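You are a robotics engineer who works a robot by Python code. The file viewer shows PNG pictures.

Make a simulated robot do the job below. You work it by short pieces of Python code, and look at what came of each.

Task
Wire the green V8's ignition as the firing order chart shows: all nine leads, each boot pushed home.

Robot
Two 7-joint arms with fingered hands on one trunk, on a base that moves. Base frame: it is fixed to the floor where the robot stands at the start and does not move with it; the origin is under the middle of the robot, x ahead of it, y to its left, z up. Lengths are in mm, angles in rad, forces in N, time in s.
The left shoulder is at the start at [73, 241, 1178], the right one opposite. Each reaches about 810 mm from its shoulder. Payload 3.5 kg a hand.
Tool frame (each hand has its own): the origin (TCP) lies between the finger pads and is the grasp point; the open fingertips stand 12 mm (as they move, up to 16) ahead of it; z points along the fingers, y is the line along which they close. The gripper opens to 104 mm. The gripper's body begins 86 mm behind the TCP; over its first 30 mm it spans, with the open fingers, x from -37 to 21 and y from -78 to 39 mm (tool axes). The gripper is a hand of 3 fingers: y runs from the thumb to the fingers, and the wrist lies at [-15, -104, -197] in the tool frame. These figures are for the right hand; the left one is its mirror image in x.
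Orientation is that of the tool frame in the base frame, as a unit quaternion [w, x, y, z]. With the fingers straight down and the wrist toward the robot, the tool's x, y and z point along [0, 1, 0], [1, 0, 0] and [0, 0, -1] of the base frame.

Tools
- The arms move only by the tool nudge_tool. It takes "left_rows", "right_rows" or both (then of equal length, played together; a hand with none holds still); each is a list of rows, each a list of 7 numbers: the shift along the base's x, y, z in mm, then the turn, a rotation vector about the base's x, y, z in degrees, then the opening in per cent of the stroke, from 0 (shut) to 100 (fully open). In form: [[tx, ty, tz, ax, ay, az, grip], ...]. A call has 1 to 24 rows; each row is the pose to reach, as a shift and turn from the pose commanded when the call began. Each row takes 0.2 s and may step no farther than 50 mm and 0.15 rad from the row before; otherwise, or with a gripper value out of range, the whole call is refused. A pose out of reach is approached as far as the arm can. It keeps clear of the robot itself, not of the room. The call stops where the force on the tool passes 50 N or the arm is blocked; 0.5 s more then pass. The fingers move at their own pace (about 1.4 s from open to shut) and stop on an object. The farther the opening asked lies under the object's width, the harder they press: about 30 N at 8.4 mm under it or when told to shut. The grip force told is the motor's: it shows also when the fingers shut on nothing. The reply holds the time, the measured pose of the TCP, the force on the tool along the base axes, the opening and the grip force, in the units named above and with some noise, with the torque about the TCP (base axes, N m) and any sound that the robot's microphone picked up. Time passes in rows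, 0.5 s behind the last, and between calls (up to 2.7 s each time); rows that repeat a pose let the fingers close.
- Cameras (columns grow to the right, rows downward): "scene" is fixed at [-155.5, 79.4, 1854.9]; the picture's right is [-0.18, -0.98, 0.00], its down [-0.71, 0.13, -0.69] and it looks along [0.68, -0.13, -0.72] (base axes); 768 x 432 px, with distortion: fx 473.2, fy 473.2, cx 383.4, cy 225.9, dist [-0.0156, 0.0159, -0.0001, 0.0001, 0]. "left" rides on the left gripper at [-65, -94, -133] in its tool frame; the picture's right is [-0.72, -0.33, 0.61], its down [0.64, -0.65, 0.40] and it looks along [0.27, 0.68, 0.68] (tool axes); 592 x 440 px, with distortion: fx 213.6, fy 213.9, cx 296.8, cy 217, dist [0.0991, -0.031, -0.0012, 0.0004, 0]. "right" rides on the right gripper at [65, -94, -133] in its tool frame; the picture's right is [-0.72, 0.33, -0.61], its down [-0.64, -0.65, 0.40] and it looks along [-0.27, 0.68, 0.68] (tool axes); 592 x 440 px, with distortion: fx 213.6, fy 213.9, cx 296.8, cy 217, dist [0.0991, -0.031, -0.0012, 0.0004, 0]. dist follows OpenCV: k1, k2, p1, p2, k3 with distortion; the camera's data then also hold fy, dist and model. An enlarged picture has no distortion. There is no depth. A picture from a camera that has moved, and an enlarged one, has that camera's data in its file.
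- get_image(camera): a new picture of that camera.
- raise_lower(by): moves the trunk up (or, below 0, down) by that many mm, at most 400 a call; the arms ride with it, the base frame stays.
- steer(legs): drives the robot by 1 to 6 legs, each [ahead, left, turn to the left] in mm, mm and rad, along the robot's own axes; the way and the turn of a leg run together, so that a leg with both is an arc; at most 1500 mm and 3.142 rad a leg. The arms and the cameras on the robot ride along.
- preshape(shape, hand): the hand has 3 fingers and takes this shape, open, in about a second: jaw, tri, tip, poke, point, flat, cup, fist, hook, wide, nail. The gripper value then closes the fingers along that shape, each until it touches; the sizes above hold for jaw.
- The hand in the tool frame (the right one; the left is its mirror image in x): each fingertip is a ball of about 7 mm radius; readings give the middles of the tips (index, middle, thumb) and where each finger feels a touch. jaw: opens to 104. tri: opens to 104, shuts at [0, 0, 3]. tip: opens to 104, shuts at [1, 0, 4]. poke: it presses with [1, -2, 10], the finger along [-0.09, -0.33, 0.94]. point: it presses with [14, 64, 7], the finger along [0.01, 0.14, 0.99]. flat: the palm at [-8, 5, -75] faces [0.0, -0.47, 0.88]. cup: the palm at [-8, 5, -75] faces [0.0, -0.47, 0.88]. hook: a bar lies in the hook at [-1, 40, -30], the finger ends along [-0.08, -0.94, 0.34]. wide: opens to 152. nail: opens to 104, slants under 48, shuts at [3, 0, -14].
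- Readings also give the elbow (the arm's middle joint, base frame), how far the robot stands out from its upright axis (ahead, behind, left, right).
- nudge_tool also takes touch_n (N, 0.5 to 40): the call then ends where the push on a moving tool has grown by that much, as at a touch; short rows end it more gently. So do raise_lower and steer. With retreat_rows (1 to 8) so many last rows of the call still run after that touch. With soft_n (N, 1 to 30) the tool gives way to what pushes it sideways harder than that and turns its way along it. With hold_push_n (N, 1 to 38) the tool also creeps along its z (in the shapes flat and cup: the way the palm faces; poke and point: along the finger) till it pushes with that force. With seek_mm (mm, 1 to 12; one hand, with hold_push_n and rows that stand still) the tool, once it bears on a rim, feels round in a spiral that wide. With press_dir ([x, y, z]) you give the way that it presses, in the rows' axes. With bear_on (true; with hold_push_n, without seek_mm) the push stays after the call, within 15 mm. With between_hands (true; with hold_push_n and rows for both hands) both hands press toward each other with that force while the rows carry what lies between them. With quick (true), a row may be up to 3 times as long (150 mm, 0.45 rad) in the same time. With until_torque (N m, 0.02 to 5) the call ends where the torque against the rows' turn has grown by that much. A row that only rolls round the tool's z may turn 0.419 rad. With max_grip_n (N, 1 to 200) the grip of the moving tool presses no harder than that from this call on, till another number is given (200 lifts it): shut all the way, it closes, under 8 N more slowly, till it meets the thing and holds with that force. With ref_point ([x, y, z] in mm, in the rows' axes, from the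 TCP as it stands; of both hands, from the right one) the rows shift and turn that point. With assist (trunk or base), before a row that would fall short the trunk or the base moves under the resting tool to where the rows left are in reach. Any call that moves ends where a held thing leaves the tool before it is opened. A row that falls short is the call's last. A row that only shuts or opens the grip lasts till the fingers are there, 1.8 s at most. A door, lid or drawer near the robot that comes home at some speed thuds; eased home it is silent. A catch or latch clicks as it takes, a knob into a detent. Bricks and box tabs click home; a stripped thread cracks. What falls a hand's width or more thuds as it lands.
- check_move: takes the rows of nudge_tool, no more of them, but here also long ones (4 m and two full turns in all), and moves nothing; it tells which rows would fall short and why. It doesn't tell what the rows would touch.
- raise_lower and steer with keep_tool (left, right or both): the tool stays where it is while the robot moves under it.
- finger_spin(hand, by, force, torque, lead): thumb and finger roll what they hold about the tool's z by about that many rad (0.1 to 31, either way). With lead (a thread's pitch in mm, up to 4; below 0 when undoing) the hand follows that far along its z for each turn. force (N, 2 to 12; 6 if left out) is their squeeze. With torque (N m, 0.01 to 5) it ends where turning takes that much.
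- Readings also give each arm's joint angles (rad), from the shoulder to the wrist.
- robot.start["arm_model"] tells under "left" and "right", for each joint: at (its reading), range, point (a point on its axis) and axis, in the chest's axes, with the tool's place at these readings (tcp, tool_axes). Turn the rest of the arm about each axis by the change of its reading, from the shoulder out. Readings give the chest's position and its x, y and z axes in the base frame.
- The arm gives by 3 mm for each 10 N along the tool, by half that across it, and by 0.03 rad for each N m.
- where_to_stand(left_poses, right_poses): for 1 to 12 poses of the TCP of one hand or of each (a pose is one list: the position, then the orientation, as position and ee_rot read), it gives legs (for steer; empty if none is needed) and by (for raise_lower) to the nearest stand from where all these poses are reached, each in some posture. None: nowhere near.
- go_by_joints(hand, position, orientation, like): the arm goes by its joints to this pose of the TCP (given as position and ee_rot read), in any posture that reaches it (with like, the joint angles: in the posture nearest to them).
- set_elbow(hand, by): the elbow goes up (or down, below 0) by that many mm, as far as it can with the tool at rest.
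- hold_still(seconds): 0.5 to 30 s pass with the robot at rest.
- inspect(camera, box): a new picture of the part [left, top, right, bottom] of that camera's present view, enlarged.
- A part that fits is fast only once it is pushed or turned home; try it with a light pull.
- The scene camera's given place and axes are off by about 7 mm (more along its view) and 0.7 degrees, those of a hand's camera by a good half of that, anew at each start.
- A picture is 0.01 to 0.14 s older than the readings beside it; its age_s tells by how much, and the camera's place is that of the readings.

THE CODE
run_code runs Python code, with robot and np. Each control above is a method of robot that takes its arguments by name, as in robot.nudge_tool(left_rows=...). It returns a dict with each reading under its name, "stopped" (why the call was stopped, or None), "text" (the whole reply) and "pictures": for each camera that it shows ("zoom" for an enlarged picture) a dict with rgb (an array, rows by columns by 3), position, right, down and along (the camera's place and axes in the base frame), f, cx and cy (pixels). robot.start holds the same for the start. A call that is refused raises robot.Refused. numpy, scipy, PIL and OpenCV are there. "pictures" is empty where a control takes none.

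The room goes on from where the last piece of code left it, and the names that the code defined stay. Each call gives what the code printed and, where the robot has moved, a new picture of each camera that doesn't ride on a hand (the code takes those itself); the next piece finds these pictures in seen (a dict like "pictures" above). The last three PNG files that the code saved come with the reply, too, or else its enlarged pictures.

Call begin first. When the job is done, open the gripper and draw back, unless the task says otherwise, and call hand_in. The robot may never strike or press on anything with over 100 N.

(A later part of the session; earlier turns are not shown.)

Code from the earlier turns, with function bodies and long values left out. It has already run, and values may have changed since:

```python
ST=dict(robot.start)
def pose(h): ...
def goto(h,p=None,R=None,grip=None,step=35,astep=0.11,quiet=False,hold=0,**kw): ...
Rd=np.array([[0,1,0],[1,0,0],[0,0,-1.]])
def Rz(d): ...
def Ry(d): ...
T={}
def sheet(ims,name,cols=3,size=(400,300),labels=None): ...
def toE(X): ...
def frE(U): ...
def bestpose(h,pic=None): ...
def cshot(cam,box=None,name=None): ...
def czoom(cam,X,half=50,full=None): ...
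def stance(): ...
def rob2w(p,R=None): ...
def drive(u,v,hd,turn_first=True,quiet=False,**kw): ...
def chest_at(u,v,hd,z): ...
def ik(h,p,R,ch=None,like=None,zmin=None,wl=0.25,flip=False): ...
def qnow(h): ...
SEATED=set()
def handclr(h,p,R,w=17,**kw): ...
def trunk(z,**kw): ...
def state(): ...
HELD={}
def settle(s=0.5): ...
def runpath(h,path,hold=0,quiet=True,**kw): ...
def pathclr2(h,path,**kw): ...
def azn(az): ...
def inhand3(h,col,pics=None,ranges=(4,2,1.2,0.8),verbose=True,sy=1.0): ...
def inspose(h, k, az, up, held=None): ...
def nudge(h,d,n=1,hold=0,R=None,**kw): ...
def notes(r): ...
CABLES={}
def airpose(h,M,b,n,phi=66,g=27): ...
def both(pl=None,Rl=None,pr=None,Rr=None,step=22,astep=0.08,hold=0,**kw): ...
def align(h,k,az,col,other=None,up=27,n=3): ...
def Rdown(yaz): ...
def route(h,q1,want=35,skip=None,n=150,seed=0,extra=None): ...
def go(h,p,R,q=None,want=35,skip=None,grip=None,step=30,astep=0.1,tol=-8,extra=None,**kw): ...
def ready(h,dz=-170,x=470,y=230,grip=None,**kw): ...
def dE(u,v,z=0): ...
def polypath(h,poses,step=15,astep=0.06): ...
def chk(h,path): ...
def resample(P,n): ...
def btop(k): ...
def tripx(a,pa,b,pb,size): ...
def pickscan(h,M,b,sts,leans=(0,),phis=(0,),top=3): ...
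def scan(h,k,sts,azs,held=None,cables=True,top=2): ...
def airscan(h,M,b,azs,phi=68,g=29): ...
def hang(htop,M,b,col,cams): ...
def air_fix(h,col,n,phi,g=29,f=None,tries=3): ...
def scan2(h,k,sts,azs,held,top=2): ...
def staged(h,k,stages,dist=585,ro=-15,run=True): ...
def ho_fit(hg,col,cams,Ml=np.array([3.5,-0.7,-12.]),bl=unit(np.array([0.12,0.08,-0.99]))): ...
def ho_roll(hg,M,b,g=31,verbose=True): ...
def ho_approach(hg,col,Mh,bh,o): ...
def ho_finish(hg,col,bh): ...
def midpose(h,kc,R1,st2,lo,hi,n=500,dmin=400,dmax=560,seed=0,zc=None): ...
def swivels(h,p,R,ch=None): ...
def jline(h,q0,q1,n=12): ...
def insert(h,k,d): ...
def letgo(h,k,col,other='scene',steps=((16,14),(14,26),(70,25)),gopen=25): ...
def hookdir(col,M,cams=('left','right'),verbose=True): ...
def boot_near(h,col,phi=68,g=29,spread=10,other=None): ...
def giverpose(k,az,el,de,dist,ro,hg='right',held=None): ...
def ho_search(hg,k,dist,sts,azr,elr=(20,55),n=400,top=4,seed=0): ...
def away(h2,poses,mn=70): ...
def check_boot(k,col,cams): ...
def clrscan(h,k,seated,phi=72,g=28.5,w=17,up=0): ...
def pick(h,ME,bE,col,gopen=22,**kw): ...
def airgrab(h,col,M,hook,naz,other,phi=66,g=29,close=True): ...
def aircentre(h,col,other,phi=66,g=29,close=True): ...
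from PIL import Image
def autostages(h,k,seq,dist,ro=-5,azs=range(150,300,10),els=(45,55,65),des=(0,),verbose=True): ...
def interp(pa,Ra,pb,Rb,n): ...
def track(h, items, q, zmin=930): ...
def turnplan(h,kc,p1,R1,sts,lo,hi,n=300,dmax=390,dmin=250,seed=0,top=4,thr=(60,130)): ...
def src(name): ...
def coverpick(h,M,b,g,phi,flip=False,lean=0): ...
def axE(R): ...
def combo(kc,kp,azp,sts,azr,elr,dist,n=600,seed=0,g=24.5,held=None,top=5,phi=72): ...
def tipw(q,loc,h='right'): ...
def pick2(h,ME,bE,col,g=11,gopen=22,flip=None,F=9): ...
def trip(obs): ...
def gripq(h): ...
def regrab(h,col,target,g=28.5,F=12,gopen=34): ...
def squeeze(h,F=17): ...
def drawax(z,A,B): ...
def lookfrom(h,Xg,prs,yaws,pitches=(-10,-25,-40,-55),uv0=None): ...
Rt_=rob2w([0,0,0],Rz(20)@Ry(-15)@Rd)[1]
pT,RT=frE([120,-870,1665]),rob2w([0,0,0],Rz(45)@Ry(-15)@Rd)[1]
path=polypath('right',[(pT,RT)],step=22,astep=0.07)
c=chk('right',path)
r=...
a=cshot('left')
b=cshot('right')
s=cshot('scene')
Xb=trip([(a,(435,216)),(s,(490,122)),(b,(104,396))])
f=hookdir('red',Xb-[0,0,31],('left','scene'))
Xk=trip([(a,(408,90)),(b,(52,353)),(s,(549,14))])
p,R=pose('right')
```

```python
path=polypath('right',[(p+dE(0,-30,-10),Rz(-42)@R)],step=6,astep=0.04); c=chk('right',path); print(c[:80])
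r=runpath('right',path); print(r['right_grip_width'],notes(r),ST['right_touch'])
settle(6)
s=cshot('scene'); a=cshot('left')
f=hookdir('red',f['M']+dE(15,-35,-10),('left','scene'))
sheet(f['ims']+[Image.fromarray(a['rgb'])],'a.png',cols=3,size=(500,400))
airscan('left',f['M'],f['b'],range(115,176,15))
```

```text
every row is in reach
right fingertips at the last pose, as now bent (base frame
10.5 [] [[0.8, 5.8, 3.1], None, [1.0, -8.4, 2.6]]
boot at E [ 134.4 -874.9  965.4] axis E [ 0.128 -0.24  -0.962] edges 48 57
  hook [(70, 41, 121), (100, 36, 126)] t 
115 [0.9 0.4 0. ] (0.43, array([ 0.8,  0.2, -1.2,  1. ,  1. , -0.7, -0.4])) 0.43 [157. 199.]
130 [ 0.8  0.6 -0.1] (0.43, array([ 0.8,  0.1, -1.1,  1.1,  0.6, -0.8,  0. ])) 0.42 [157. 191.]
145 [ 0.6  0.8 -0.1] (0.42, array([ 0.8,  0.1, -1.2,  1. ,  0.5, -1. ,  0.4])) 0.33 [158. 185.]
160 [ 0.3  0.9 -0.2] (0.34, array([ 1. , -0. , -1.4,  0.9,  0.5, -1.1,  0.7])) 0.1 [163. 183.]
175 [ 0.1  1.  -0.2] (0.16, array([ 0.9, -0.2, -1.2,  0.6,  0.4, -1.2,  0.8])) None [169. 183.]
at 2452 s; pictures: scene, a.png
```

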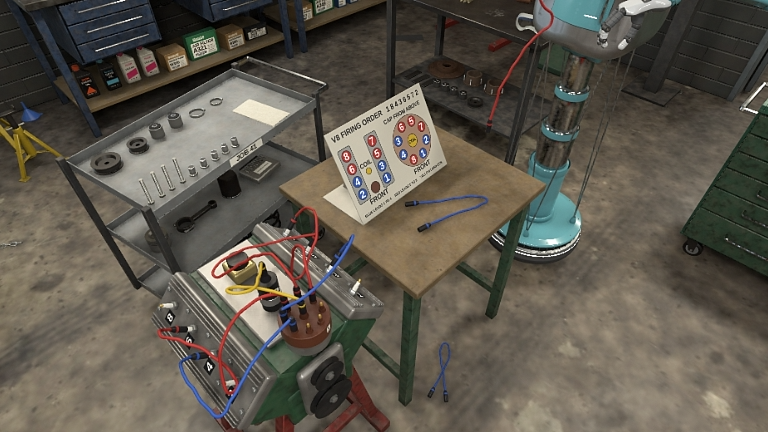

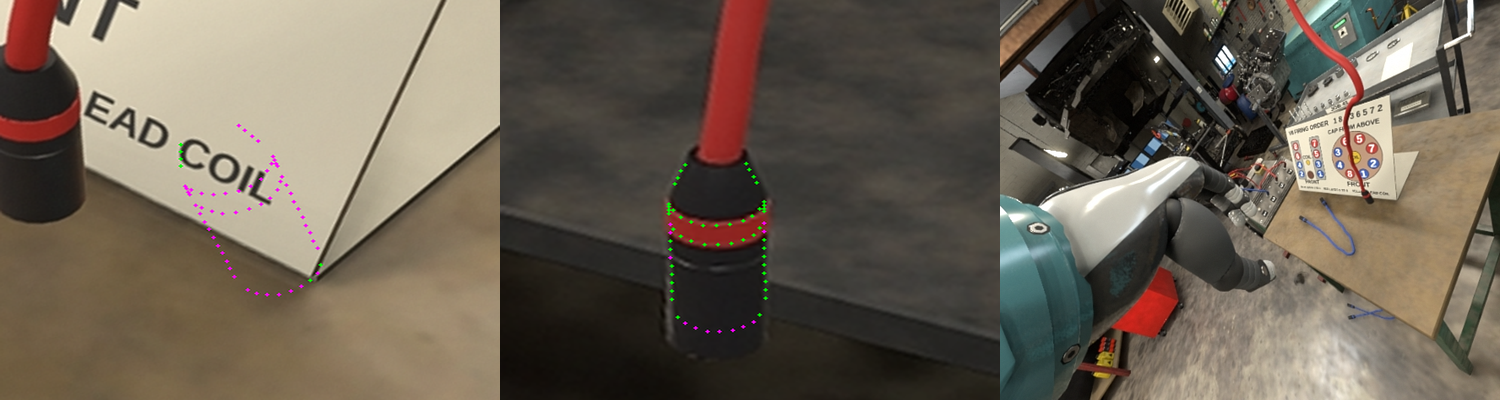

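```python
s=cshot('scene'); a=cshot('left'); b=cshot('right')
Xb=trip([(a,(368*592/500,197*440/400)),(s,(490,122))]); print(toE(Xb))
f=hookdir('red',Xb-[0,0,31],('left','scene'))
Xk=trip([(a,(360*592/500,85*440/400)),(s,(551,17))]); print('kink',toE(Xk), toE(pose('right')[0]))
sheet(f['ims']+[Image.fromarray(a['rgb']),Image.fromarray(b['rgb'])],'a.png',cols=4,size=(450,380))
airscan('left',f['M'],f['b'],range(130,191,15))
```

```text
[ 111.16  -844.996 1013.593]
boot at E [ 112.7 -838.6  982.7] axis E [-0.009  0.005 -1.   ] edges 94 110
  hook [(70, 4, -83), (100, 4, 134)] t 
kink [  54.174 -968.074 1320.058] [ 120.813 -899.43  1655.5  ]
130 [ 0.8  0.6 -0. ] (0.43, array([ 0.8,  0.2, -1.2,  1.2,  0.3, -0.9,  0.2])) 0.42 [176. 200.]
145 [ 0.6  0.8 -0. ] (0.42, array([ 0.8,  0.1, -1.1,  1.1,  0.1, -1. ,  0.4])) 0.33 [180. 196.]
160 [0.3 0.9 0. ] (0.35, array([ 0.9, -0. , -1.4,  1. ,  0.2, -1.1,  0.8])) 0.12 [186. 195.]
175 [0.1 1.  0. ] (0.19, array([ 0.9, -0.2, -1.3,  0.7,  0.1, -1.2,  1. ])) None [194. 191.]
190 [-0.2  1.   0. ] None None [201. 156.]
at 2452 s; pictures: a.png
```

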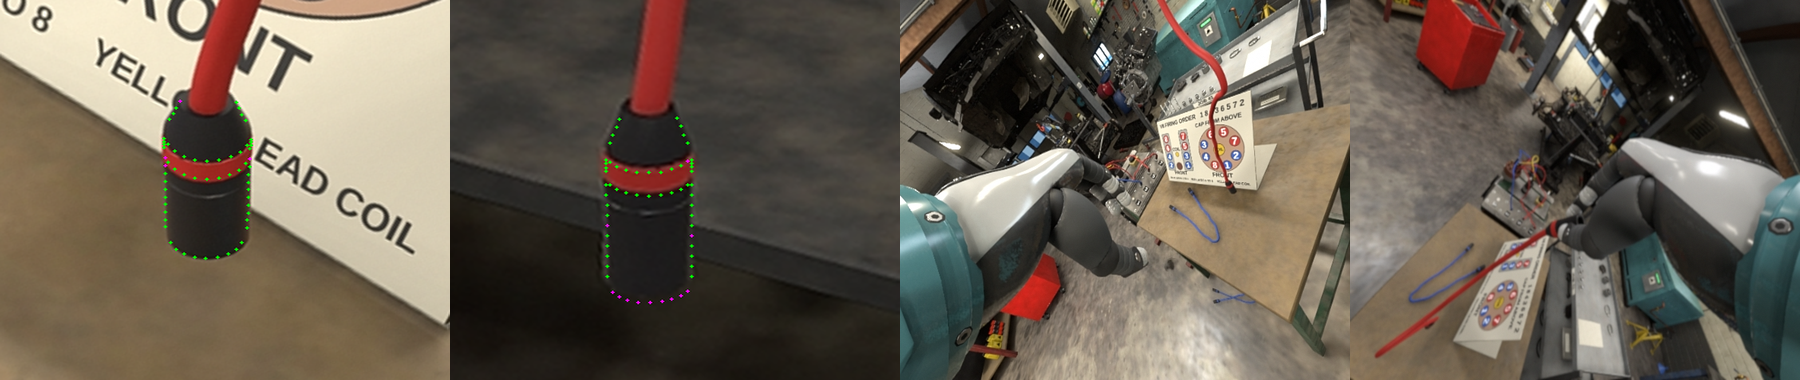

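```python
MB,BB=f['M'].copy(),f['b'].copy(); naz=150
pr,Rr=pose('right')
CABLES['hang']=resample(np.array([MB,MB+[0,0,110],frE([100,-870,1170]),Xk,frE([80,-920,1480]),pr-[0,0,50]]),30)
pG,RG=airpose('left',MB,BB,azn(naz),66,26); ppG=pG-azn(naz)*75
s_=ik('left',ppG,RG,zmin=1000,like=qnow('left'),wl=0.01); print(s_['score'],np.round(s_['q'],1),handclr('left',ppG,RG,46),handclr('left',pG,RG,46))
rt=route('left',s_['q'],want=35); print(type(rt), rt if not isinstance(rt,(list,tuple)) else [np.round(x,1) if isinstance(x,np.ndarray) else x for x in rt][:4])
```

```text
0.211173415839088 [ 0.9 -0.1 -1.4  1.   0.1 -1.1  0.8] (np.float64(61.05382012056461), np.float64(71.62428871332996)) (np.float64(20.25154299994188), np.float64(2.066359351260047))
<class 'tuple'> [(0, np.float64(1.970206424703557)), [array([ 0.655, -0.056, -1.508,  1.437,  0.628, -1.126,  0.419]), array([ 0.873, -0.117, -1.414,  0.953,  0.088, -1.13 ,  0.769])]]
at 2452 s; pictures: none, as the robot has not moved
```

```python
st2=(255,-1365,115); ch2=chest_at(*st2,1465)
pr,Rr=pose('right'); Rn=Rz(42)@Rr
print([None if s_ is None else (round(float(s_['score']),2),np.round(s_['q'],1)) for s_ in [ik('right',pr,Rn,ch2,like=qnow('right'),wl=0.01)]+[ik('left',*airpose('left',MB,BB,azn(a_),66,26),ch2,zmin=1000) for a_ in (175,190,200)]])
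for a_ in (175,190,200): print(a_,handclr('left',*airpose('left',MB,BB,azn(a_),66,26),46))
pl,Rl=pose('left')
# where the left hand would ride to
c_,s__=np.cos(np.radians(115)),np.sin(np.radians(115)); print('left rides to',255+420*c_-280*s__,-1365+420*s__+280*c_)
```

```text
[(0.42, array([ 2.3,  0.4, -1.3,  1.4,  1.5, -1.5,  0.8])), None, None, None]
175 (np.float64(20.149073280347448), np.float64(4.5832127436532595))
190 (np.float64(20.090561115692424), np.float64(5.079856727594702))
200 (np.float64(20.055340231457066), np.float64(5.150803607988866))
left rides to -176.26585030135573 -1102.6838427320029
at 2452 s; pictures: none, as the robot has not moved
```

```python
naz=143
pG,RG=airpose('left',MB,BB,azn(naz),66,26); ppG=pG-azn(naz)*65
s_=ik('left',ppG,RG,zmin=1000,like=qnow('left'),wl=0.01); print(s_['score'],np.round(s_['q'],1))
go('left',ppG,RG,q=s_['q'],grip=46,want=35)
CABLES.pop('hang'); print(ST['right_grip_width'],ST['right_touch'])
r=goto('left',pG,RG,step=12,quiet=True,hold=4); print(notes(r),ST['left_touch'])
f=boot_near('left','red',66,26,10)
z=czoom('left',bestpose('left')[0],60); sheet([Image.fromarray(z['rgb'])]+f['ims'],'a.png',cols=2,size=(592,440))
```

```text
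0.32850715803918595 [ 0.8 -0.  -1.4  1.1  0.1 -1.1  0.7]
9.0 [[0.7, 6.2, 2.5], None, [-0.4, -9.1, 3.2]]
[] None
  err [-9.9 -5.3  2.6] axis [-0.37  0.04  0.93] edges 62 62 E [ 114.3 -844.7  976.2]
at 2465 s; pictures: scene, a.png
```

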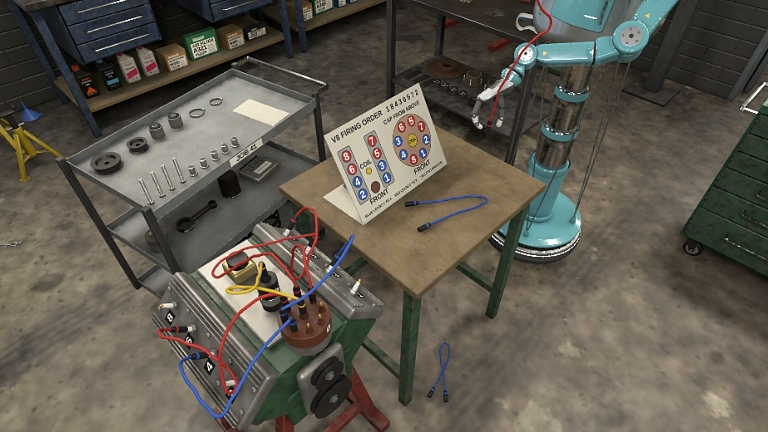

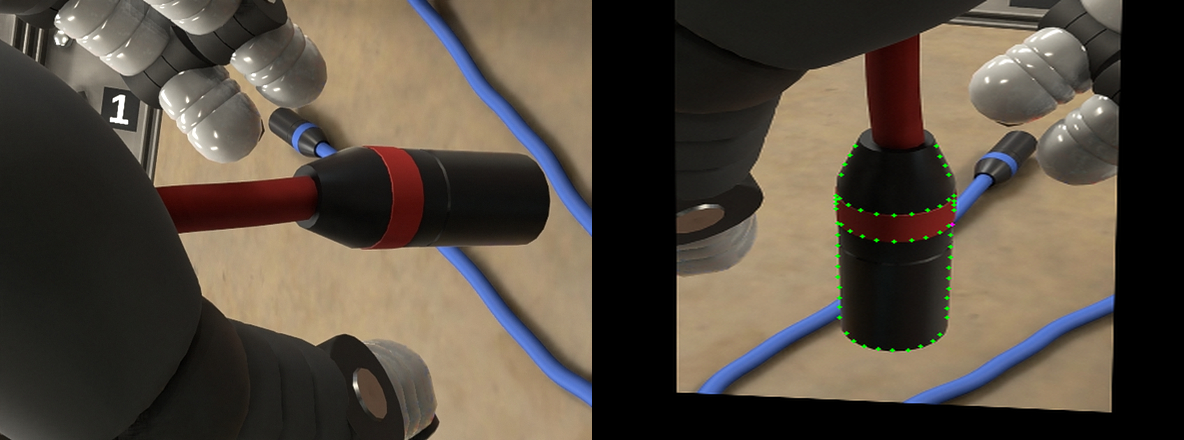

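```python
nudge('left',bestpose('left')[1]@(f['err']-np.array([-2.4,0,-2.1])),n=3,hold=4)
f=regrab('left','red',(-2.4,0.0,-2.1),g=26,gopen=44)
z=czoom('left',bestpose('left')[0],50); Image.fromarray(z['rgb']).save('a.png')
print(ST['right_grip_width'],ST['right_touch'],ST['left_grip_force'])
```

```text
err [-15.5  -5.2  -5.8] axis [-0.39  0.03  0.92] edges 61 61 E [ 122.1 -857.4  974.4]
  err [-16.   -0.1  -8.4] axis [-0.39  0.01  0.92] edges 58 63 E [ 133.6 -866.3  974.2]
  err [-12.7  -3.2  -8.2] axis [-0.38  0.03  0.92] edges 61 62 E [ 141.1 -876.8  974.4]
  err [-0.7  0.8 -1.3] axis [-0.38  0.03  0.92] edges 63 63 E [ 140.4 -873.9  975.3]
  5N None [None, [6.2, 3.2, 4.6], [0.2, -10.1, 3.6]]
  12N (12.1, [0.4, -0.5], -1.4) [[-5.3, 5.5, 3.4], [7.2, 4.1, 3.8], [0.2, -8.8, 1.7]]
  left mouth [-11.8   1.7  27.3] axis [-0.422  0.13   0.897] held at s=27.8 c [-0.  -1.9  2.4] edges 42 42 moved 2.1 mm 7.6 deg
10.0 [[0.8, 5.8, 3.1], None, [0.5, -9.2, 2.3]] 10.6
at 2480 s; pictures: scene, a.png
```

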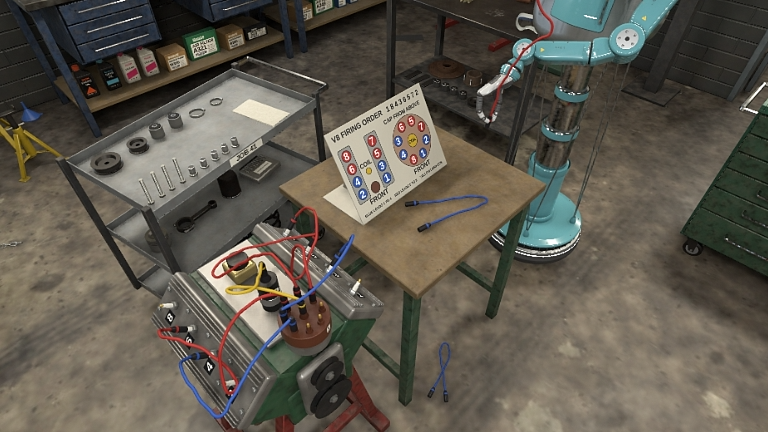

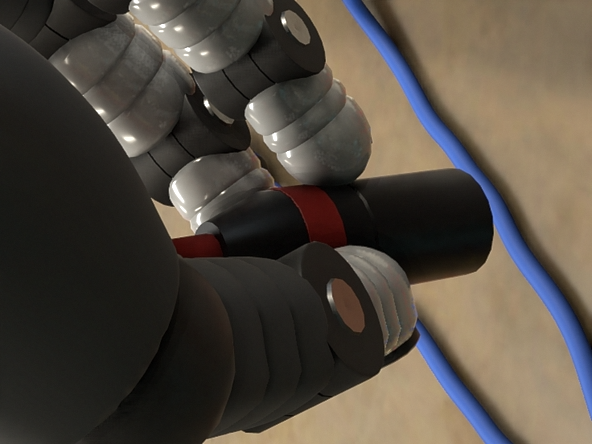

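```python
k='c8'; az=270
squeeze('left',14)
pl,Rl=pose('left'); pr,Rr=pose('right'); print(axE(Rl),toE(pl),toE(pr))
p1,R1=inspose('left',k,az,0); print(axE(R1),toE(p1))
res=[]
for st in [(u,v,hd,z) for u in (-480,-420,-380) for v in (150,250,350,450) for hd in (-60,-45,-30) for z in (1440,1465)]:
    if st[0]>-400 and st[1]<430: continue
    ch=chest_at(*st); s0=ik('left',p1,R1,ch,zmin=1000)
    if s0 is None: continue
    dh=st[2]-stance()[2]; top=p1+Rz(dh)@(pr-pl)*np.array([1,1,0])+[0,0,640]
    s1=ik('right',top,Rz(dh+30)@Rr,ch,zmin=1000)
    if s1 is None: continue
    res.append((round(float(min(s0['score'],s1['score'])),2),st,np.round(s0['q'],1).tolist(),np.round(s1['q'],1).tolist()))
res.sort(key=lambda x:-x[0])
for r_ in res[:8]: print(r_)
```

```text
ask 14 got 12.5 (11.0, [0.8, -1.2], -0.6)
  ask 16 got 15.1 (9.2, [0.9, -2.2], 0.1)
[[-0.72, 0.55, 0.41], [0.6, 0.8, -0.0], [-0.33, 0.25, -0.91]] [ 138.635 -875.02  1003.1  ] [ 120.702 -899.235 1655.3  ]
[[0.9, -0.06, 0.42], [-0.0, -0.99, -0.13], [0.43, 0.12, -0.9]] [-40.688  14.279 982.042]
(0.43, (-480, 250, -30, 1440), [0.7, 0.2, -1.1, 1.3, 0.3, -1.0, -0.1], [2.2, 0.2, -1.2, 1.2, 1.5, -1.4, 0.6])
(0.43, (-420, 250, -30, 1440), [0.6, 0.1, -1.2, 1.5, 0.2, -1.1, -0.0], [2.2, 0.3, -1.1, 1.5, 1.5, -1.5, 0.7])
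(0.42, (-480, 250, -30, 1465), [0.7, 0.1, -1.2, 1.2, 0.3, -0.9, -0.1], [2.1, 0.2, -1.2, 1.3, 1.5, -1.4, 0.6])
(0.42, (-420, 150, -30, 1440), [0.5, 0.5, -1.1, 1.8, 0.2, -1.1, -0.0], [2.3, 0.1, -1.2, 1.4, 1.5, -1.5, 0.9])
(0.42, (-420, 150, -30, 1465), [0.4, 0.4, -1.1, 1.7, 0.1, -1.0, -0.0], [2.2, 0.1, -1.2, 1.5, 1.5, -1.5, 1.0])
(0.42, (-420, 250, -30, 1465), [0.6, 0.1, -1.2, 1.4, 0.2, -1.0, -0.0], [2.1, 0.4, -1.1, 1.6, 1.5, -1.5, 0.8])
(0.42, (-420, 350, -45, 1440), [0.7, 0.1, -1.2, 1.3, 0.2, -1.1, 0.2], [2.1, 0.1, -1.2, 1.1, 1.5, -1.4, 0.5])
(0.42, (-420, 350, -45, 1465), [0.7, 0.1, -1.2, 1.2, 0.2, -1.0, 0.2], [2.1, 0.2, -1.2, 1.2, 1.4, -1.4, 0.6])
at 2482 s; pictures: scene
```

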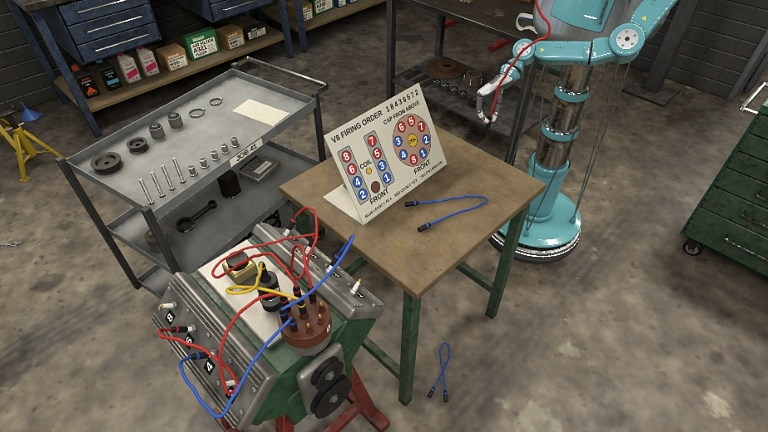

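```python
r=nudge('left',[0,0,0],hold=1,max_grip_n=13.5)
dh=stance()[2]-(-42)
Rl2=Rz(dh)@inspose('left',k,az,0)[1]
pl2=rob2w([495,30,1050]); pl2=pl2[0] if isinstance(pl2,tuple) else pl2
pr2,Rr2=rob2w([505,-15,1680],Rz(25)@Ry(-18)@Rd)
print([None if s_ is None else (round(float(s_['score']),2),np.round(s_['q'],1)) for s_ in (ik('left',pl2,Rl2,zmin=1000),ik('right',pr2,Rr2))])
r=both(pl2,Rl2,pr2,Rr2,step=10,astep=0.05,hold=1); print(notes(r),gripq('left'),ST['right_grip_width'])
drive(-196,-1451,60,turn_first=False)
drive(-560,-1200,20,turn_first=False)
drive(-780,-500,0,turn_first=False)
print(gripq('left'),ST['right_grip_width'])
drive(-720,380,-30,turn_first=False)
state(); print(gripq('left'),ST['right_touch'])
a=cshot('left'); b=cshot('right'); Image.fromarray(np.hstack([a['rgb'],b['rgb']])).save('a.png')
```

```text
[(0.43, array([ 0.8,  0.2, -1.2,  1.5,  0.3, -1.2,  0.2])), (0.43, array([ 2.2,  0.2, -1.1,  1.1,  1.4, -1.5,  0.5]))]
[] (11.2, [1.1, -1.6], 0.0) 10.0
stance [ -195.526 -1453.675    59.935] stop None t 2489.3 [('left_touch', [[-4.8, 3.8, 3.7], [6.3, 4.6, 2.8], [1.5, -9.8, 3.1]]), ('right_touch', [[1.1, 6.7, 3.2], None, [0.5, -9.4, 2.0]])]
stance [ -564.619 -1196.65     19.942] stop None t 2494.6 [('left_touch', [[-4.3, 4.5, 3.7], [6.7, 4.4, 3.6], [1.2, -10.6, 3.0]]), ('right_touch', [[0.3, 5.7, 2.1], None, [0.3, -9.1, 2.3]])]
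stance [-777.842 -515.432    0.748] stop None t 2499.9 [('left_touch', [[-4.9, 5.2, 4.3], [7.1, 4.1, 4.0], [1.3, -9.1, 3.3]]), ('right_touch', [[1.0, 6.5, 3.2], None, [1.6, -9.3, 0.8]])]
(10.7, [0.6, -0.9], -1.1) 11.1
stance [-717.862  368.2    -30.478] stop None t 2506.0 [('left_touch', [[-4.9, 5.1, 4.3], [7.5, 4.6, 3.7], [1.1, -10.5, 3.1]]), ('right_touch', [[1.2, 7.0, 2.4], None, [1.2, -8.0, 2.1]])]
t 2506 stance [-718.  368.  -30.] chest z 1465.2
  L E [-277.1  139.9 1049.1] F [0.5, 0.1, 1.0] w 9.7 gf 13.5 q [ 0.85  0.23 -1.3   1.45  0.32 -1.17  0.24]
  R E [-293.6   95.9 1679. ] F [-0.8, 0.0, -0.1] w 11.1 gf 8.9 q [ 2.11  0.17 -0.98  1.1   1.24 -1.58  0.52]
(9.7, [1.0, -1.6], -0.5) [[1.2, 7.0, 2.4], None, [1.2, -8.0, 2.1]]
at 2507 s; pictures: scene, a.png
```

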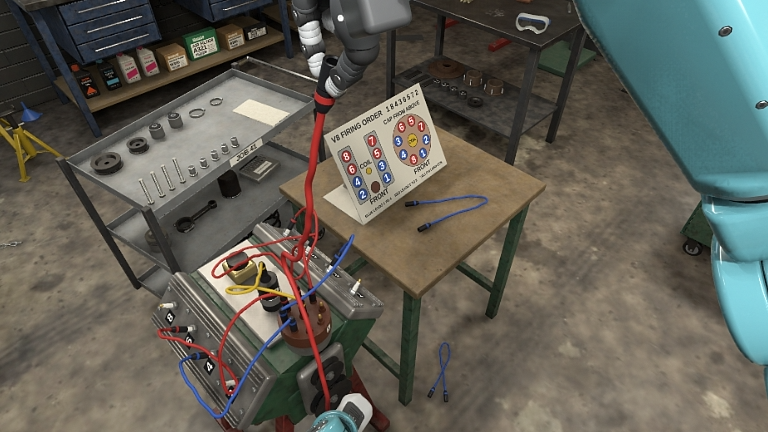

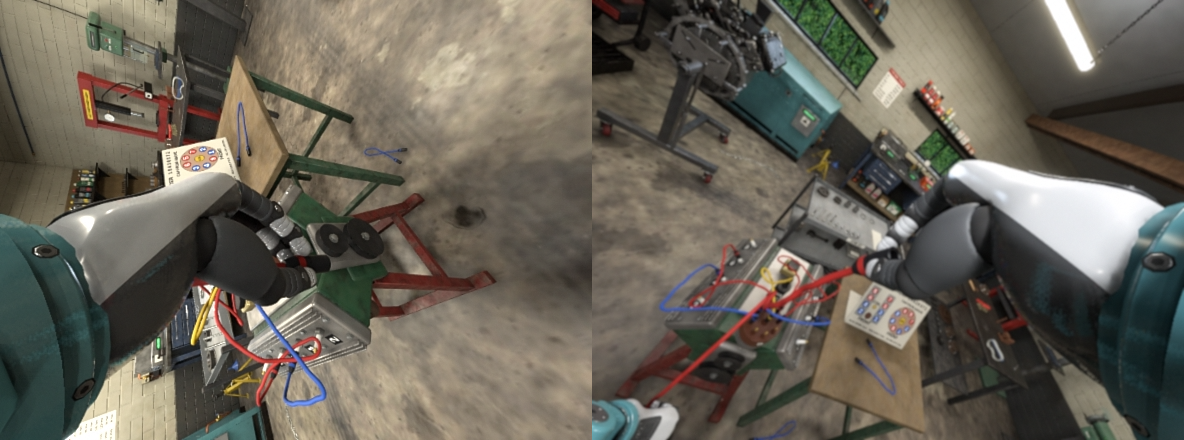

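```python
drive(-445,320,-42,turn_first=False)
state()
f=inhand3('left','red',ranges=(6,4,2,1.2,0.8))
for a_ in (262,270,278): print(a_,np.round(handclr('left',*inspose('left',k,a_,0),17,skip=k),1),np.round(handclr('left',*inspose('left',k,a_,0),17,skip=k,cables=False),1))
pl,Rl=pose('left'); pr,Rr=pose('right')
p1,R1=inspose('left',k,az,60)
r=both(p1,R1,pr+(p1-pl)+[0,0,0],Rr,step=10,astep=0.04,hold=1); print(notes(r))
f=inhand3('left','red')
pl,Rl=pose('left'); pr,Rr=pose('right')
p1,R1=inspose('left',k,az,36)
r=both(p1,R1,pr+(p1-pl)+[0,0,-25],Rr,step=8,astep=0.04,hold=1); print(notes(r))
f,d,ok=align('left',k,az,'red',None)
print(ok,d); state()
```

```text
stance [-444.264  317.944  -42.166] stop None t 2509.7 [('left_touch', [[-5.4, 5.1, 4.0], [8.3, 4.4, 3.9], [0.8, -8.9, 3.3]]), ('right_touch', [[0.2, 7.4, 3.2], None, [-0.6, -8.6, 2.4]])]
t 2510 stance [-444.  318.  -42.] chest z 1464.4
  L E [ -57.7    4.8 1048.7] F [0.4, 0.4, 0.4] w 9.7 gf 13.4 q [ 0.85  0.23 -1.3   1.45  0.32 -1.16  0.24]
  R E [ -82.1  -33.8 1678. ] F [0.5, 1.0, -0.7] w 10.7 gf 8.9 q [ 2.11  0.16 -0.99  1.1   1.24 -1.58  0.52]
  left mouth [-10.1   0.2  28. ] axis [-0.379  0.084  0.921] held at s=26.9 c [ 0.1 -2.   3.2] edges 40 40 moved 2.3 mm 3.9 deg
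262 [ 6.1 51.5] [ 6.1 51.5]
270 [ 5.  48.6] [ 5.  48.6]
278 [ 2.8 45.5] [ 2.8 45.5]
[]
  left mouth [-9.8 -0.3 28.4] axis [-0.369  0.067  0.927] held at s=27.0 c [ 0.2 -2.1  3.4] edges 36 36 moved 0.7 mm 1.2 deg
[]
  register ['c8', 'c1'] [-0.45  0.16 -0.25]
  left mouth [-10.    0.1  28. ] axis [-0.373  0.083  0.924] held at s=27.3 c [ 0.1 -2.2  2.7] edges 35 40 moved 0.6 mm 0.9 deg
  lateral [-1.  -0.6  0. ] up 36.5 tilt 0.7
  register ['c8', 'c1'] [-0.32  0.77 -0.64]
  left mouth [-10.1   0.1  27.9] axis [-0.372  0.087  0.924] held at s=26.7 c [-0.1 -2.3  3.3] edges 36 40 moved 0.1 mm 0.2 deg
  lateral [ 1.  -0.9  0. ] up 27.1 tilt 1.1
  register ['c1'] [-0.93  0.28 -1.12]
  left mouth [-10.1  -0.   27.5] axis [-0.369  0.09   0.925] held at s=26.5 c [-0.3 -2.4  3. ] edges 34 39 moved 0.4 mm 0.3 deg
  lateral [-0.2 -0.2  0. ] up 27.1 tilt 1.3
True [-0.929  0.28  -1.12 ]
t 2515 stance [-444.  318.  -42.] chest z 1465.3
  L E [ -39.7   14.9 1009.1] F [-0.5, -1.0, -1.0] w 9.7 gf 13.6 q [ 0.78  0.28 -1.27  1.38  0.31 -0.96  0.23]
  R E [ -65.4  -25.5 1622.7] F [-0.3, -0.1, -0.7] w 10.7 gf 8.9 q [ 1.99  0.2  -1.02  1.3   1.17 -1.54  0.65]
at 2515 s; pictures: scene, 3950_zoom.png, 3953_zoom.png, 3955_zoom.png
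```

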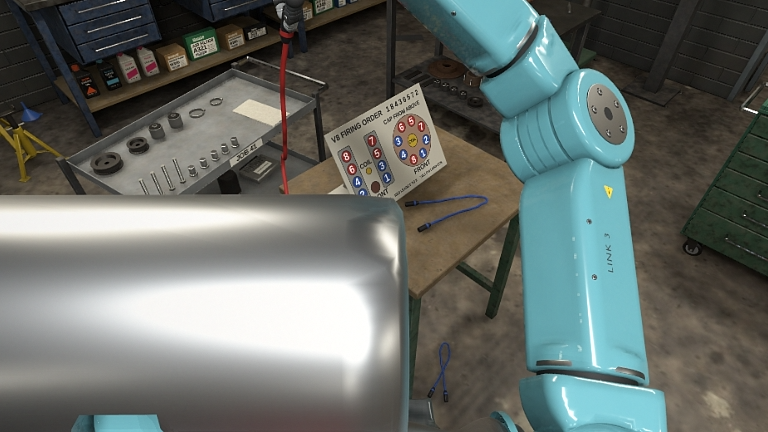

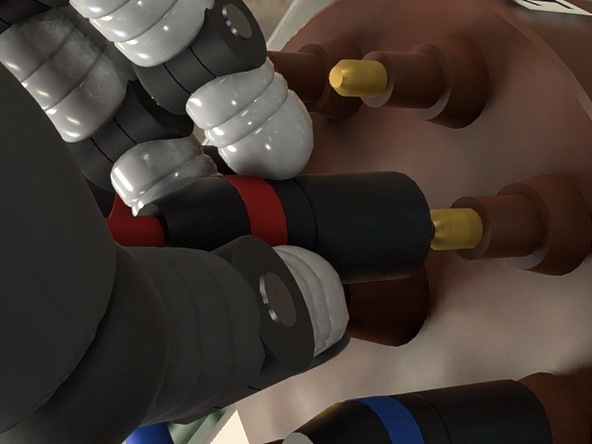

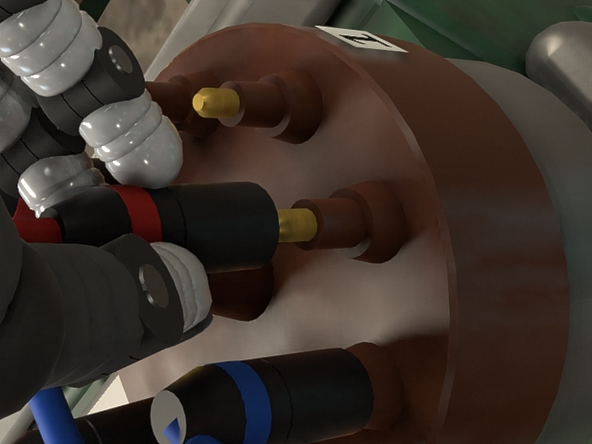

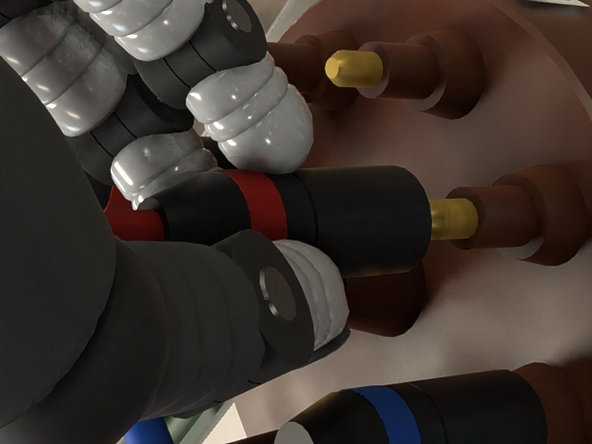

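```python
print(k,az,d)
state()
for n in ['insert','letgo','align']:
    try: print(src(n))
    except Exception as e: print(n,e)
```

```text
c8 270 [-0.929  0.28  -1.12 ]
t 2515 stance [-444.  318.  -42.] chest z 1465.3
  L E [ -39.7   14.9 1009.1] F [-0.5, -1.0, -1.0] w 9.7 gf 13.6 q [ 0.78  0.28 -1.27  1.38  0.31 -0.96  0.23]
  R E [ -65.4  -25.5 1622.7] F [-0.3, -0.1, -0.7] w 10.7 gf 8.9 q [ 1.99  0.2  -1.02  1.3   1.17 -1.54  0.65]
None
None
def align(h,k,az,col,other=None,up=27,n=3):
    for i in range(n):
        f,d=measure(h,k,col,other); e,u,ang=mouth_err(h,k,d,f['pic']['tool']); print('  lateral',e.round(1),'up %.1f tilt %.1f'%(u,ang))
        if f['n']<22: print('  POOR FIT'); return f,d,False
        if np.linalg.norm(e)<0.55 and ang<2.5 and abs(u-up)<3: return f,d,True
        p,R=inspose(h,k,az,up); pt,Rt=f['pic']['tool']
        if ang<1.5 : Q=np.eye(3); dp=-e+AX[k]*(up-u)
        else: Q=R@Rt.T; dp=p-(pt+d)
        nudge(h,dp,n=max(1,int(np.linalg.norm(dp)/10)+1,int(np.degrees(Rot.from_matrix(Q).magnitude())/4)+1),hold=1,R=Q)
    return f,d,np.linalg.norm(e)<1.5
at 2515 s; pictures: none, as the robot has not moved
```

```python
import inspect
nudge('right',[0,0,-15],n=2)
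f,d,ok=align('left',k,az,'red',None,up=27,n=2)
print(ok,d)
state()
```

```text
  register ['c8', 'c1'] [-0.31  0.28 -0.82]
  left mouth [-10.1   0.4  28.2] axis [-0.376  0.087  0.923] held at s=26.9 c [-0.  -1.9  3.4] edges 35 40 moved 0.8 mm 0.4 deg
  lateral [ 0.6 -0.7  0. ] up 27.0 tilt 1.1
  register ['c1'] [-0.32  0.23 -0.41]
  left mouth [-10.4   0.1  27.5] axis [-0.369  0.09   0.925] held at s=26.8 c [-0.5 -2.3  2.8] edges 35 40 moved 0.8 mm 0.4 deg
  lateral [-0.9 -0.5  0. ] up 26.7 tilt 1.3
True [-0.317  0.228 -0.415]
t 2517 stance [-444.  318.  -42.] chest z 1465.3
  L E [ -40.4   14.7 1009.2] F [0.6, 0.0, 1.1] w 10.9 gf 13.3 q [ 0.78  0.29 -1.27  1.38  0.31 -0.96  0.23]
  R E [ -65.9  -25.6 1609.2] F [0.6, 0.6, -0.9] w 9.0 gf 8.5 q [ 1.95  0.22 -1.02  1.35  1.16 -1.53  0.68]
at 2517 s; pictures: scene, 3961_zoom.png, 3964_zoom.png, 3966_zoom.png
```

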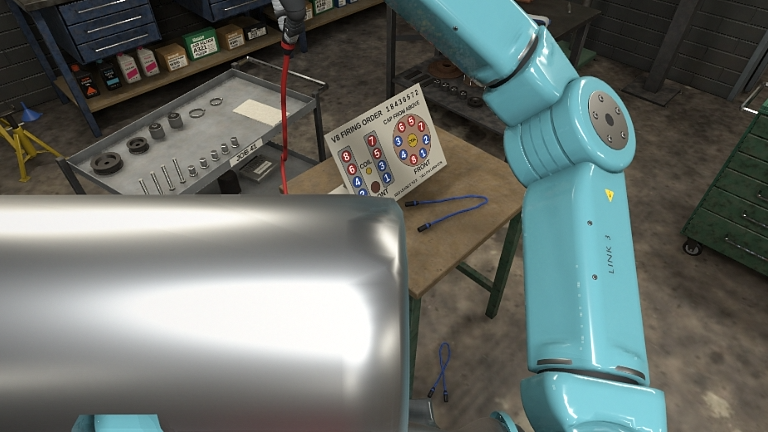

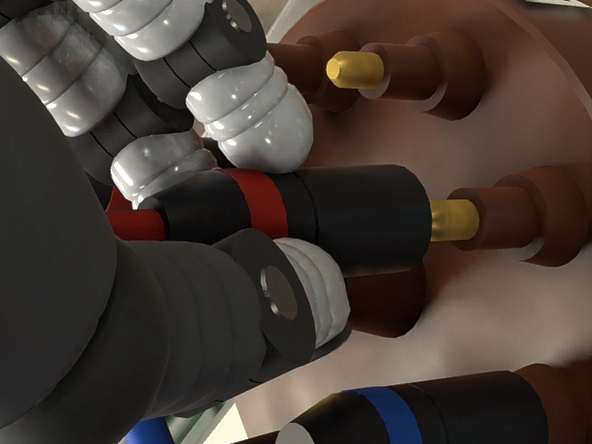

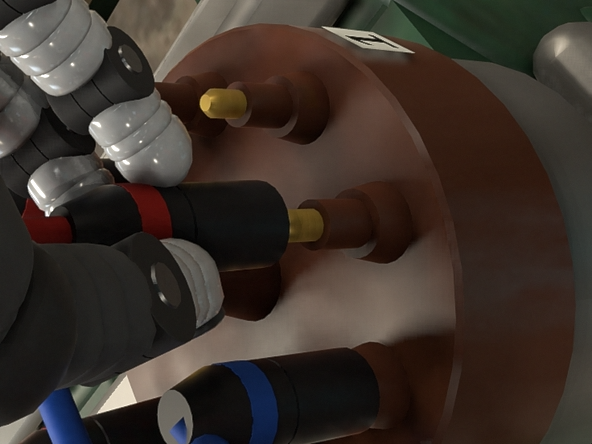

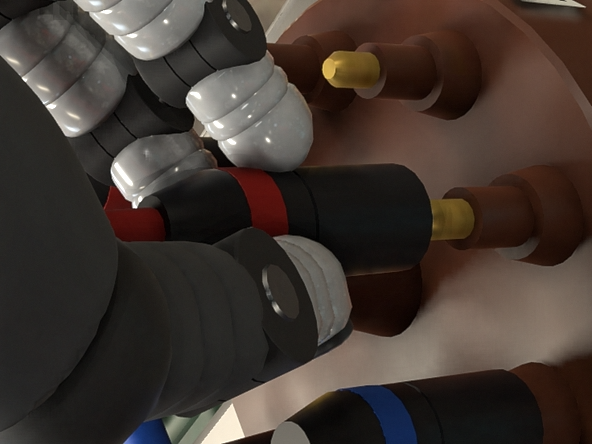

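```python
snap,up,F0=insert('left',k,d)
print(snap,up,F0)
state()
```

```text
up 16.3 lat [ 0.3 -0.1  0. ] Fax -0.2 Flat [-0.3 -0.2  0. ] w 9.9  []
  up 11.5 lat [-0.4  0.2  0. ] Fax 1.4 Flat [-0.6 -0.2  0. ] w 10.0  []
  up 9.3 lat [-0.5  0.1  0. ] Fax 5.5 Flat [-0.6  0.4  0. ] w 10.0  []
  up 7.5 lat [-1. -0.  0.] Fax 6.8 Flat [-0.9  0.3  0. ] w 10.1  []
  grip 9.3 19.1 [[-5.2, 4.3, 3.4], [8.2, 4.3, 2.9], [1.7, -8.7, 3.5]]
  up 4.2 lat [-2.3  0.7  0. ] Fax 12.0 Flat [-2.6  1.1  0. ] w 10.5  []
  HEARD snap
  up 0.0 lat [3.2 0.8 0. ] Fax 11.5 Flat [ 0.9 -0.3  0. ] w 9.2  [('heard', 'snap')]
  up -1.6 lat [0.9 0.8 0. ] Fax 12.6 Flat [0.  2.1 0. ] w 10.2  []
   [[-5.3, 5.8, 3.4], [4.5, 3.7, 3.0], [-0.4, -9.7, 1.5]] 19.3
snap True
t 2529 stance [-444.  318.  -42.] chest z 1465.1
  L E [-38.7  15.4 982.5] F [0.7, -0.9, -0.4] w 9.9 gf 18.5 q [ 0.75  0.26 -1.27  1.28  0.28 -0.88  0.23]
  R E [ -65.4  -25.8 1609.1] F [0.3, 0.3, -0.3] w 10.1 gf 8.0 q [ 1.95  0.22 -1.02  1.36  1.16 -1.53  0.68]
True 7.501250084446088 [-0.02 -0.18 -0.22]
t 2529 stance [-444.  318.  -42.] chest z 1465.1
  L E [-38.7  15.4 982.5] F [0.7, -0.9, -0.4] w 9.9 gf 18.5 q [ 0.75  0.26 -1.27  1.28  0.28 -0.88  0.23]
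  R E [ -65.4  -25.8 1609.1] F [0.3, 0.3, -0.3] w 10.1 gf 8.0 q [ 1.95  0.22 -1.02  1.36  1.16 -1.53  0.68]
at 2529 s; pictures: scene, a.png
```

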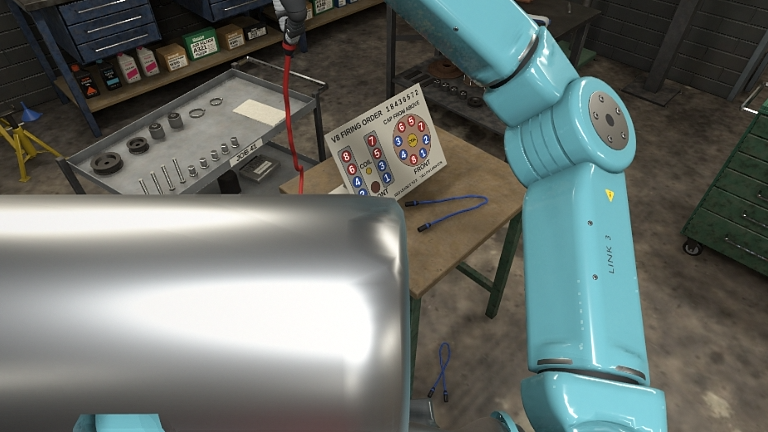

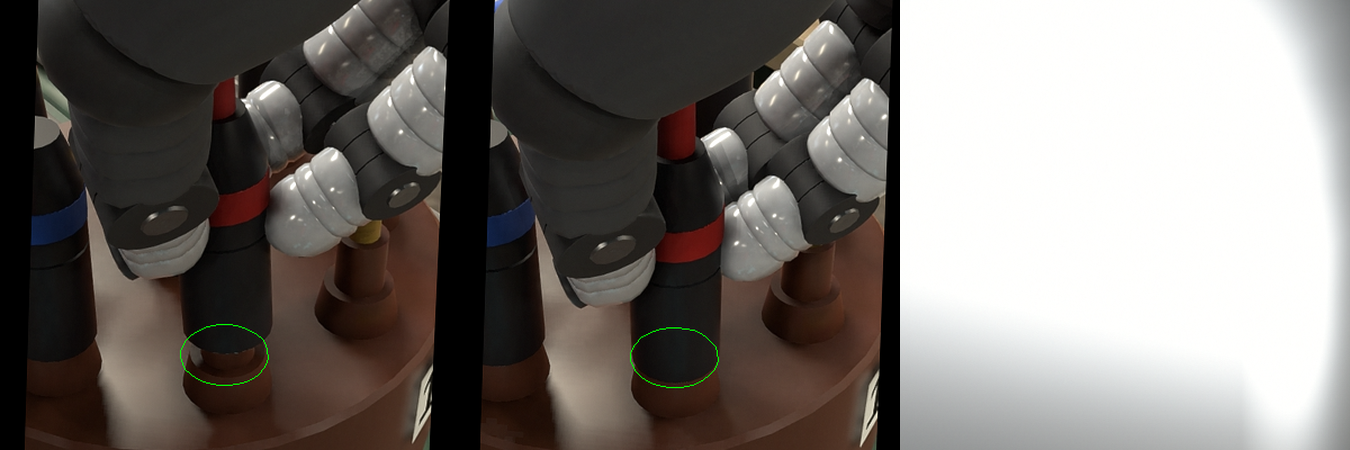

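```python
letgo('left',k,'red',None,gopen=22)
print(SEATED)
state()
```

```text
standing: up 0.5 tilt [ 0.8 -0.1  0. ] edges 59 60
  way out [[5.0, 49.0], [21.0, 71.0], [50.0, 105.0]]
  [] [-0.2, -0.1, 0.4]   [] [-0.6, 0.9, 0.1]   [] [0.0, 0.4, -0.3] 
{'p7', 'c8', 'p4', 'c5', 'c3', 'coil', 'p5', 'c7', 'p6', 'cc', 'c4', 'p3', 'c6'}
t 2534 stance [-444.  318.  -42.] chest z 1464.8
  L E [-102.2    5.5 1083.4] F [0.0, 0.4, -0.3] w 21.9 gf 0.0 q [ 0.82  0.23 -1.25  1.64  0.3  -1.27  0.31]
  R E [ -65.3  -25.6 1608.9] F [0.7, -0.6, -0.1] w 10.1 gf 7.9 q [ 1.95  0.22 -1.02  1.36  1.16 -1.53  0.68]
at 2534 s; pictures: scene, 3988_zoom.png, 3990_zoom.png
```

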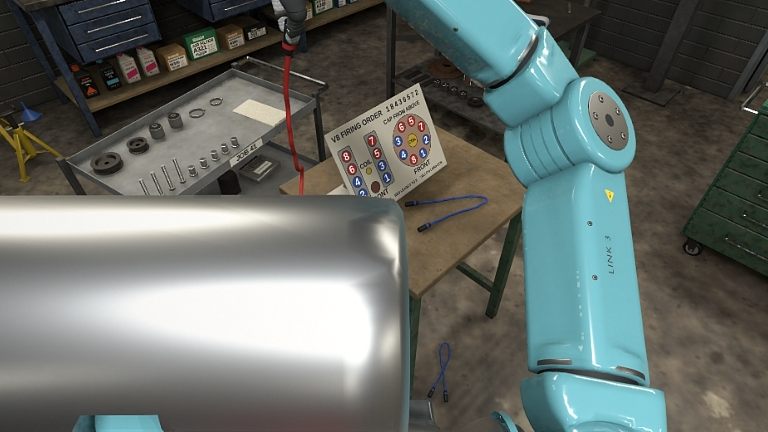

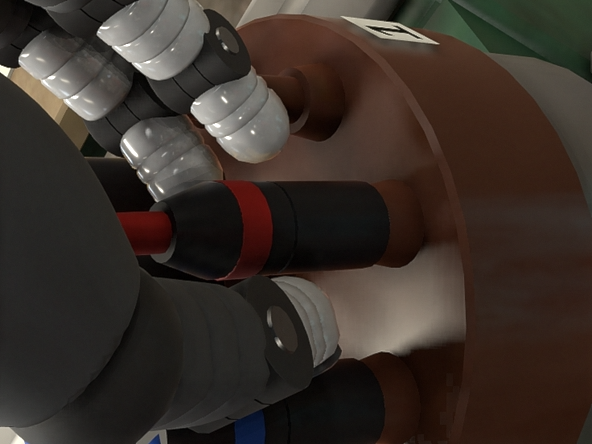

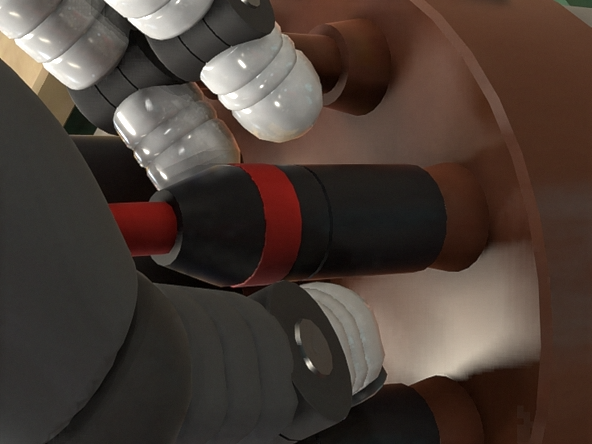

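```python
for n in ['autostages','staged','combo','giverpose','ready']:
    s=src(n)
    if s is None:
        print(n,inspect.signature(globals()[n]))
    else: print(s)
```

```text
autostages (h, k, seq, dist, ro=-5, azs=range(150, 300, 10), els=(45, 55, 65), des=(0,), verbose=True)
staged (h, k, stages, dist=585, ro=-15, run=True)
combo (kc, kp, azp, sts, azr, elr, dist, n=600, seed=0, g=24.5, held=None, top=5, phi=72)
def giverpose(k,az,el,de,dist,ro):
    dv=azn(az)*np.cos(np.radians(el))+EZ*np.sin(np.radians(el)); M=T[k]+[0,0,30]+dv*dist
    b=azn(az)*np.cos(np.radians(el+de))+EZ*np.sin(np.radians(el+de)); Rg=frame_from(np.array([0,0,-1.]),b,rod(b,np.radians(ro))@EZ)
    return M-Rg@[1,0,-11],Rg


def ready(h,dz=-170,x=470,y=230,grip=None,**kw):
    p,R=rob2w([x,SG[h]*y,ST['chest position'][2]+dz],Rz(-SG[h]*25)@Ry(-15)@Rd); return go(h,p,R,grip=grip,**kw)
at 2534 s; pictures: none, as the robot has not moved
```

```python
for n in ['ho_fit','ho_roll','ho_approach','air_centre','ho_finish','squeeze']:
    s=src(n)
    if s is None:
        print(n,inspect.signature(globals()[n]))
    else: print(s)
```

```text
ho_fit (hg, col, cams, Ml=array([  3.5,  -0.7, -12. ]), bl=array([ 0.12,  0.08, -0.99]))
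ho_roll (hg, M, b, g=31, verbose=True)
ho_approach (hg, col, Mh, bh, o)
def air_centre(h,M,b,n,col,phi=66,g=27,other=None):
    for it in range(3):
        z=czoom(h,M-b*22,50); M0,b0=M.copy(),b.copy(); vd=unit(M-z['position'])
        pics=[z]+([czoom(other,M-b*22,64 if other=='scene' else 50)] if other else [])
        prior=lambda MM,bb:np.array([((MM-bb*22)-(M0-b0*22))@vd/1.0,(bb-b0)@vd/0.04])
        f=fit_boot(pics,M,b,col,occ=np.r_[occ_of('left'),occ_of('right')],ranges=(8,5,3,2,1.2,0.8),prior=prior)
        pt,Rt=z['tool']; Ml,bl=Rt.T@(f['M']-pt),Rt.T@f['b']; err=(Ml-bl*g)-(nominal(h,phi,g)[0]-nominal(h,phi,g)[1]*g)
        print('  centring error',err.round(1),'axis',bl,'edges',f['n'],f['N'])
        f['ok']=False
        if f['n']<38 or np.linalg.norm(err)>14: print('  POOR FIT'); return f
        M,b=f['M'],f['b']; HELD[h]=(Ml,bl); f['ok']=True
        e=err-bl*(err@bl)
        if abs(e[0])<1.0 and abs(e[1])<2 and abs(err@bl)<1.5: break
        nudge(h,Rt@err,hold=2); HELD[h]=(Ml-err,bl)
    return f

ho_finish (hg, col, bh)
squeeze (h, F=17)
at 2534 s; pictures: none, as the robot has not moved
```

```python
for kk,v in CABLES.items():
    print(kk,np.array([toE(x) for x in np.array(v)[::max(1,len(v)//9)]]).round(0).astype(int).tolist())
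print(HELD)
pr_,Rr_=pose('right')
CABLES['up']=np.linspace(T['c8']+[0,0,45],pr_,40)
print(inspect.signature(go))
r=ready('left',dz=-70,x=440,y=340)
state()
```

```text
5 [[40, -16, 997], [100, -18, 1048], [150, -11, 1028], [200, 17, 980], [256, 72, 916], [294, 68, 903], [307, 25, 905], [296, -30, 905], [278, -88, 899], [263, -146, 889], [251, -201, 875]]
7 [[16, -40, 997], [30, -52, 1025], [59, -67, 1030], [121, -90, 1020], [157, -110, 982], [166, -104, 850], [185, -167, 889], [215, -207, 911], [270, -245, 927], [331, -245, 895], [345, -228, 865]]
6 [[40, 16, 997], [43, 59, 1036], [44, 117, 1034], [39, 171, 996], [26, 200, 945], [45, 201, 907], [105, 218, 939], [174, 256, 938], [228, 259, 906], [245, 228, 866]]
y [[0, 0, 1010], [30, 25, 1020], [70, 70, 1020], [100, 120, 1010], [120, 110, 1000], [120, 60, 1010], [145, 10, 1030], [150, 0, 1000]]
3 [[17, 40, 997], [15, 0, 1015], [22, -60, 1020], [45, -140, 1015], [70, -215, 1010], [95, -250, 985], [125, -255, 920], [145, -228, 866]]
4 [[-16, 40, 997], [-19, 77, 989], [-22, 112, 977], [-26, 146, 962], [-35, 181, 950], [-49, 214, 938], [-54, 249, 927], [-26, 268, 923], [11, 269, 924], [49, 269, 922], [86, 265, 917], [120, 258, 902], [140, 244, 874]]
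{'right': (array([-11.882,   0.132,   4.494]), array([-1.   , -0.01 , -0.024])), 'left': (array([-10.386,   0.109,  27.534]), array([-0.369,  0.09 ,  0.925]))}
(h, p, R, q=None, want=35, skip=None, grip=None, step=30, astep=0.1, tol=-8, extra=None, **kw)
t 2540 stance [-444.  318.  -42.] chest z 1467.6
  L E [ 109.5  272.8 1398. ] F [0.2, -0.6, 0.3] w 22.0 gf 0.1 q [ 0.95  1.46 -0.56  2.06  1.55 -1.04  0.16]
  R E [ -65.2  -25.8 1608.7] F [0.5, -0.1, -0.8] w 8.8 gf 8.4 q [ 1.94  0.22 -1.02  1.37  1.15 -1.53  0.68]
at 2540 s; pictures: scene
```

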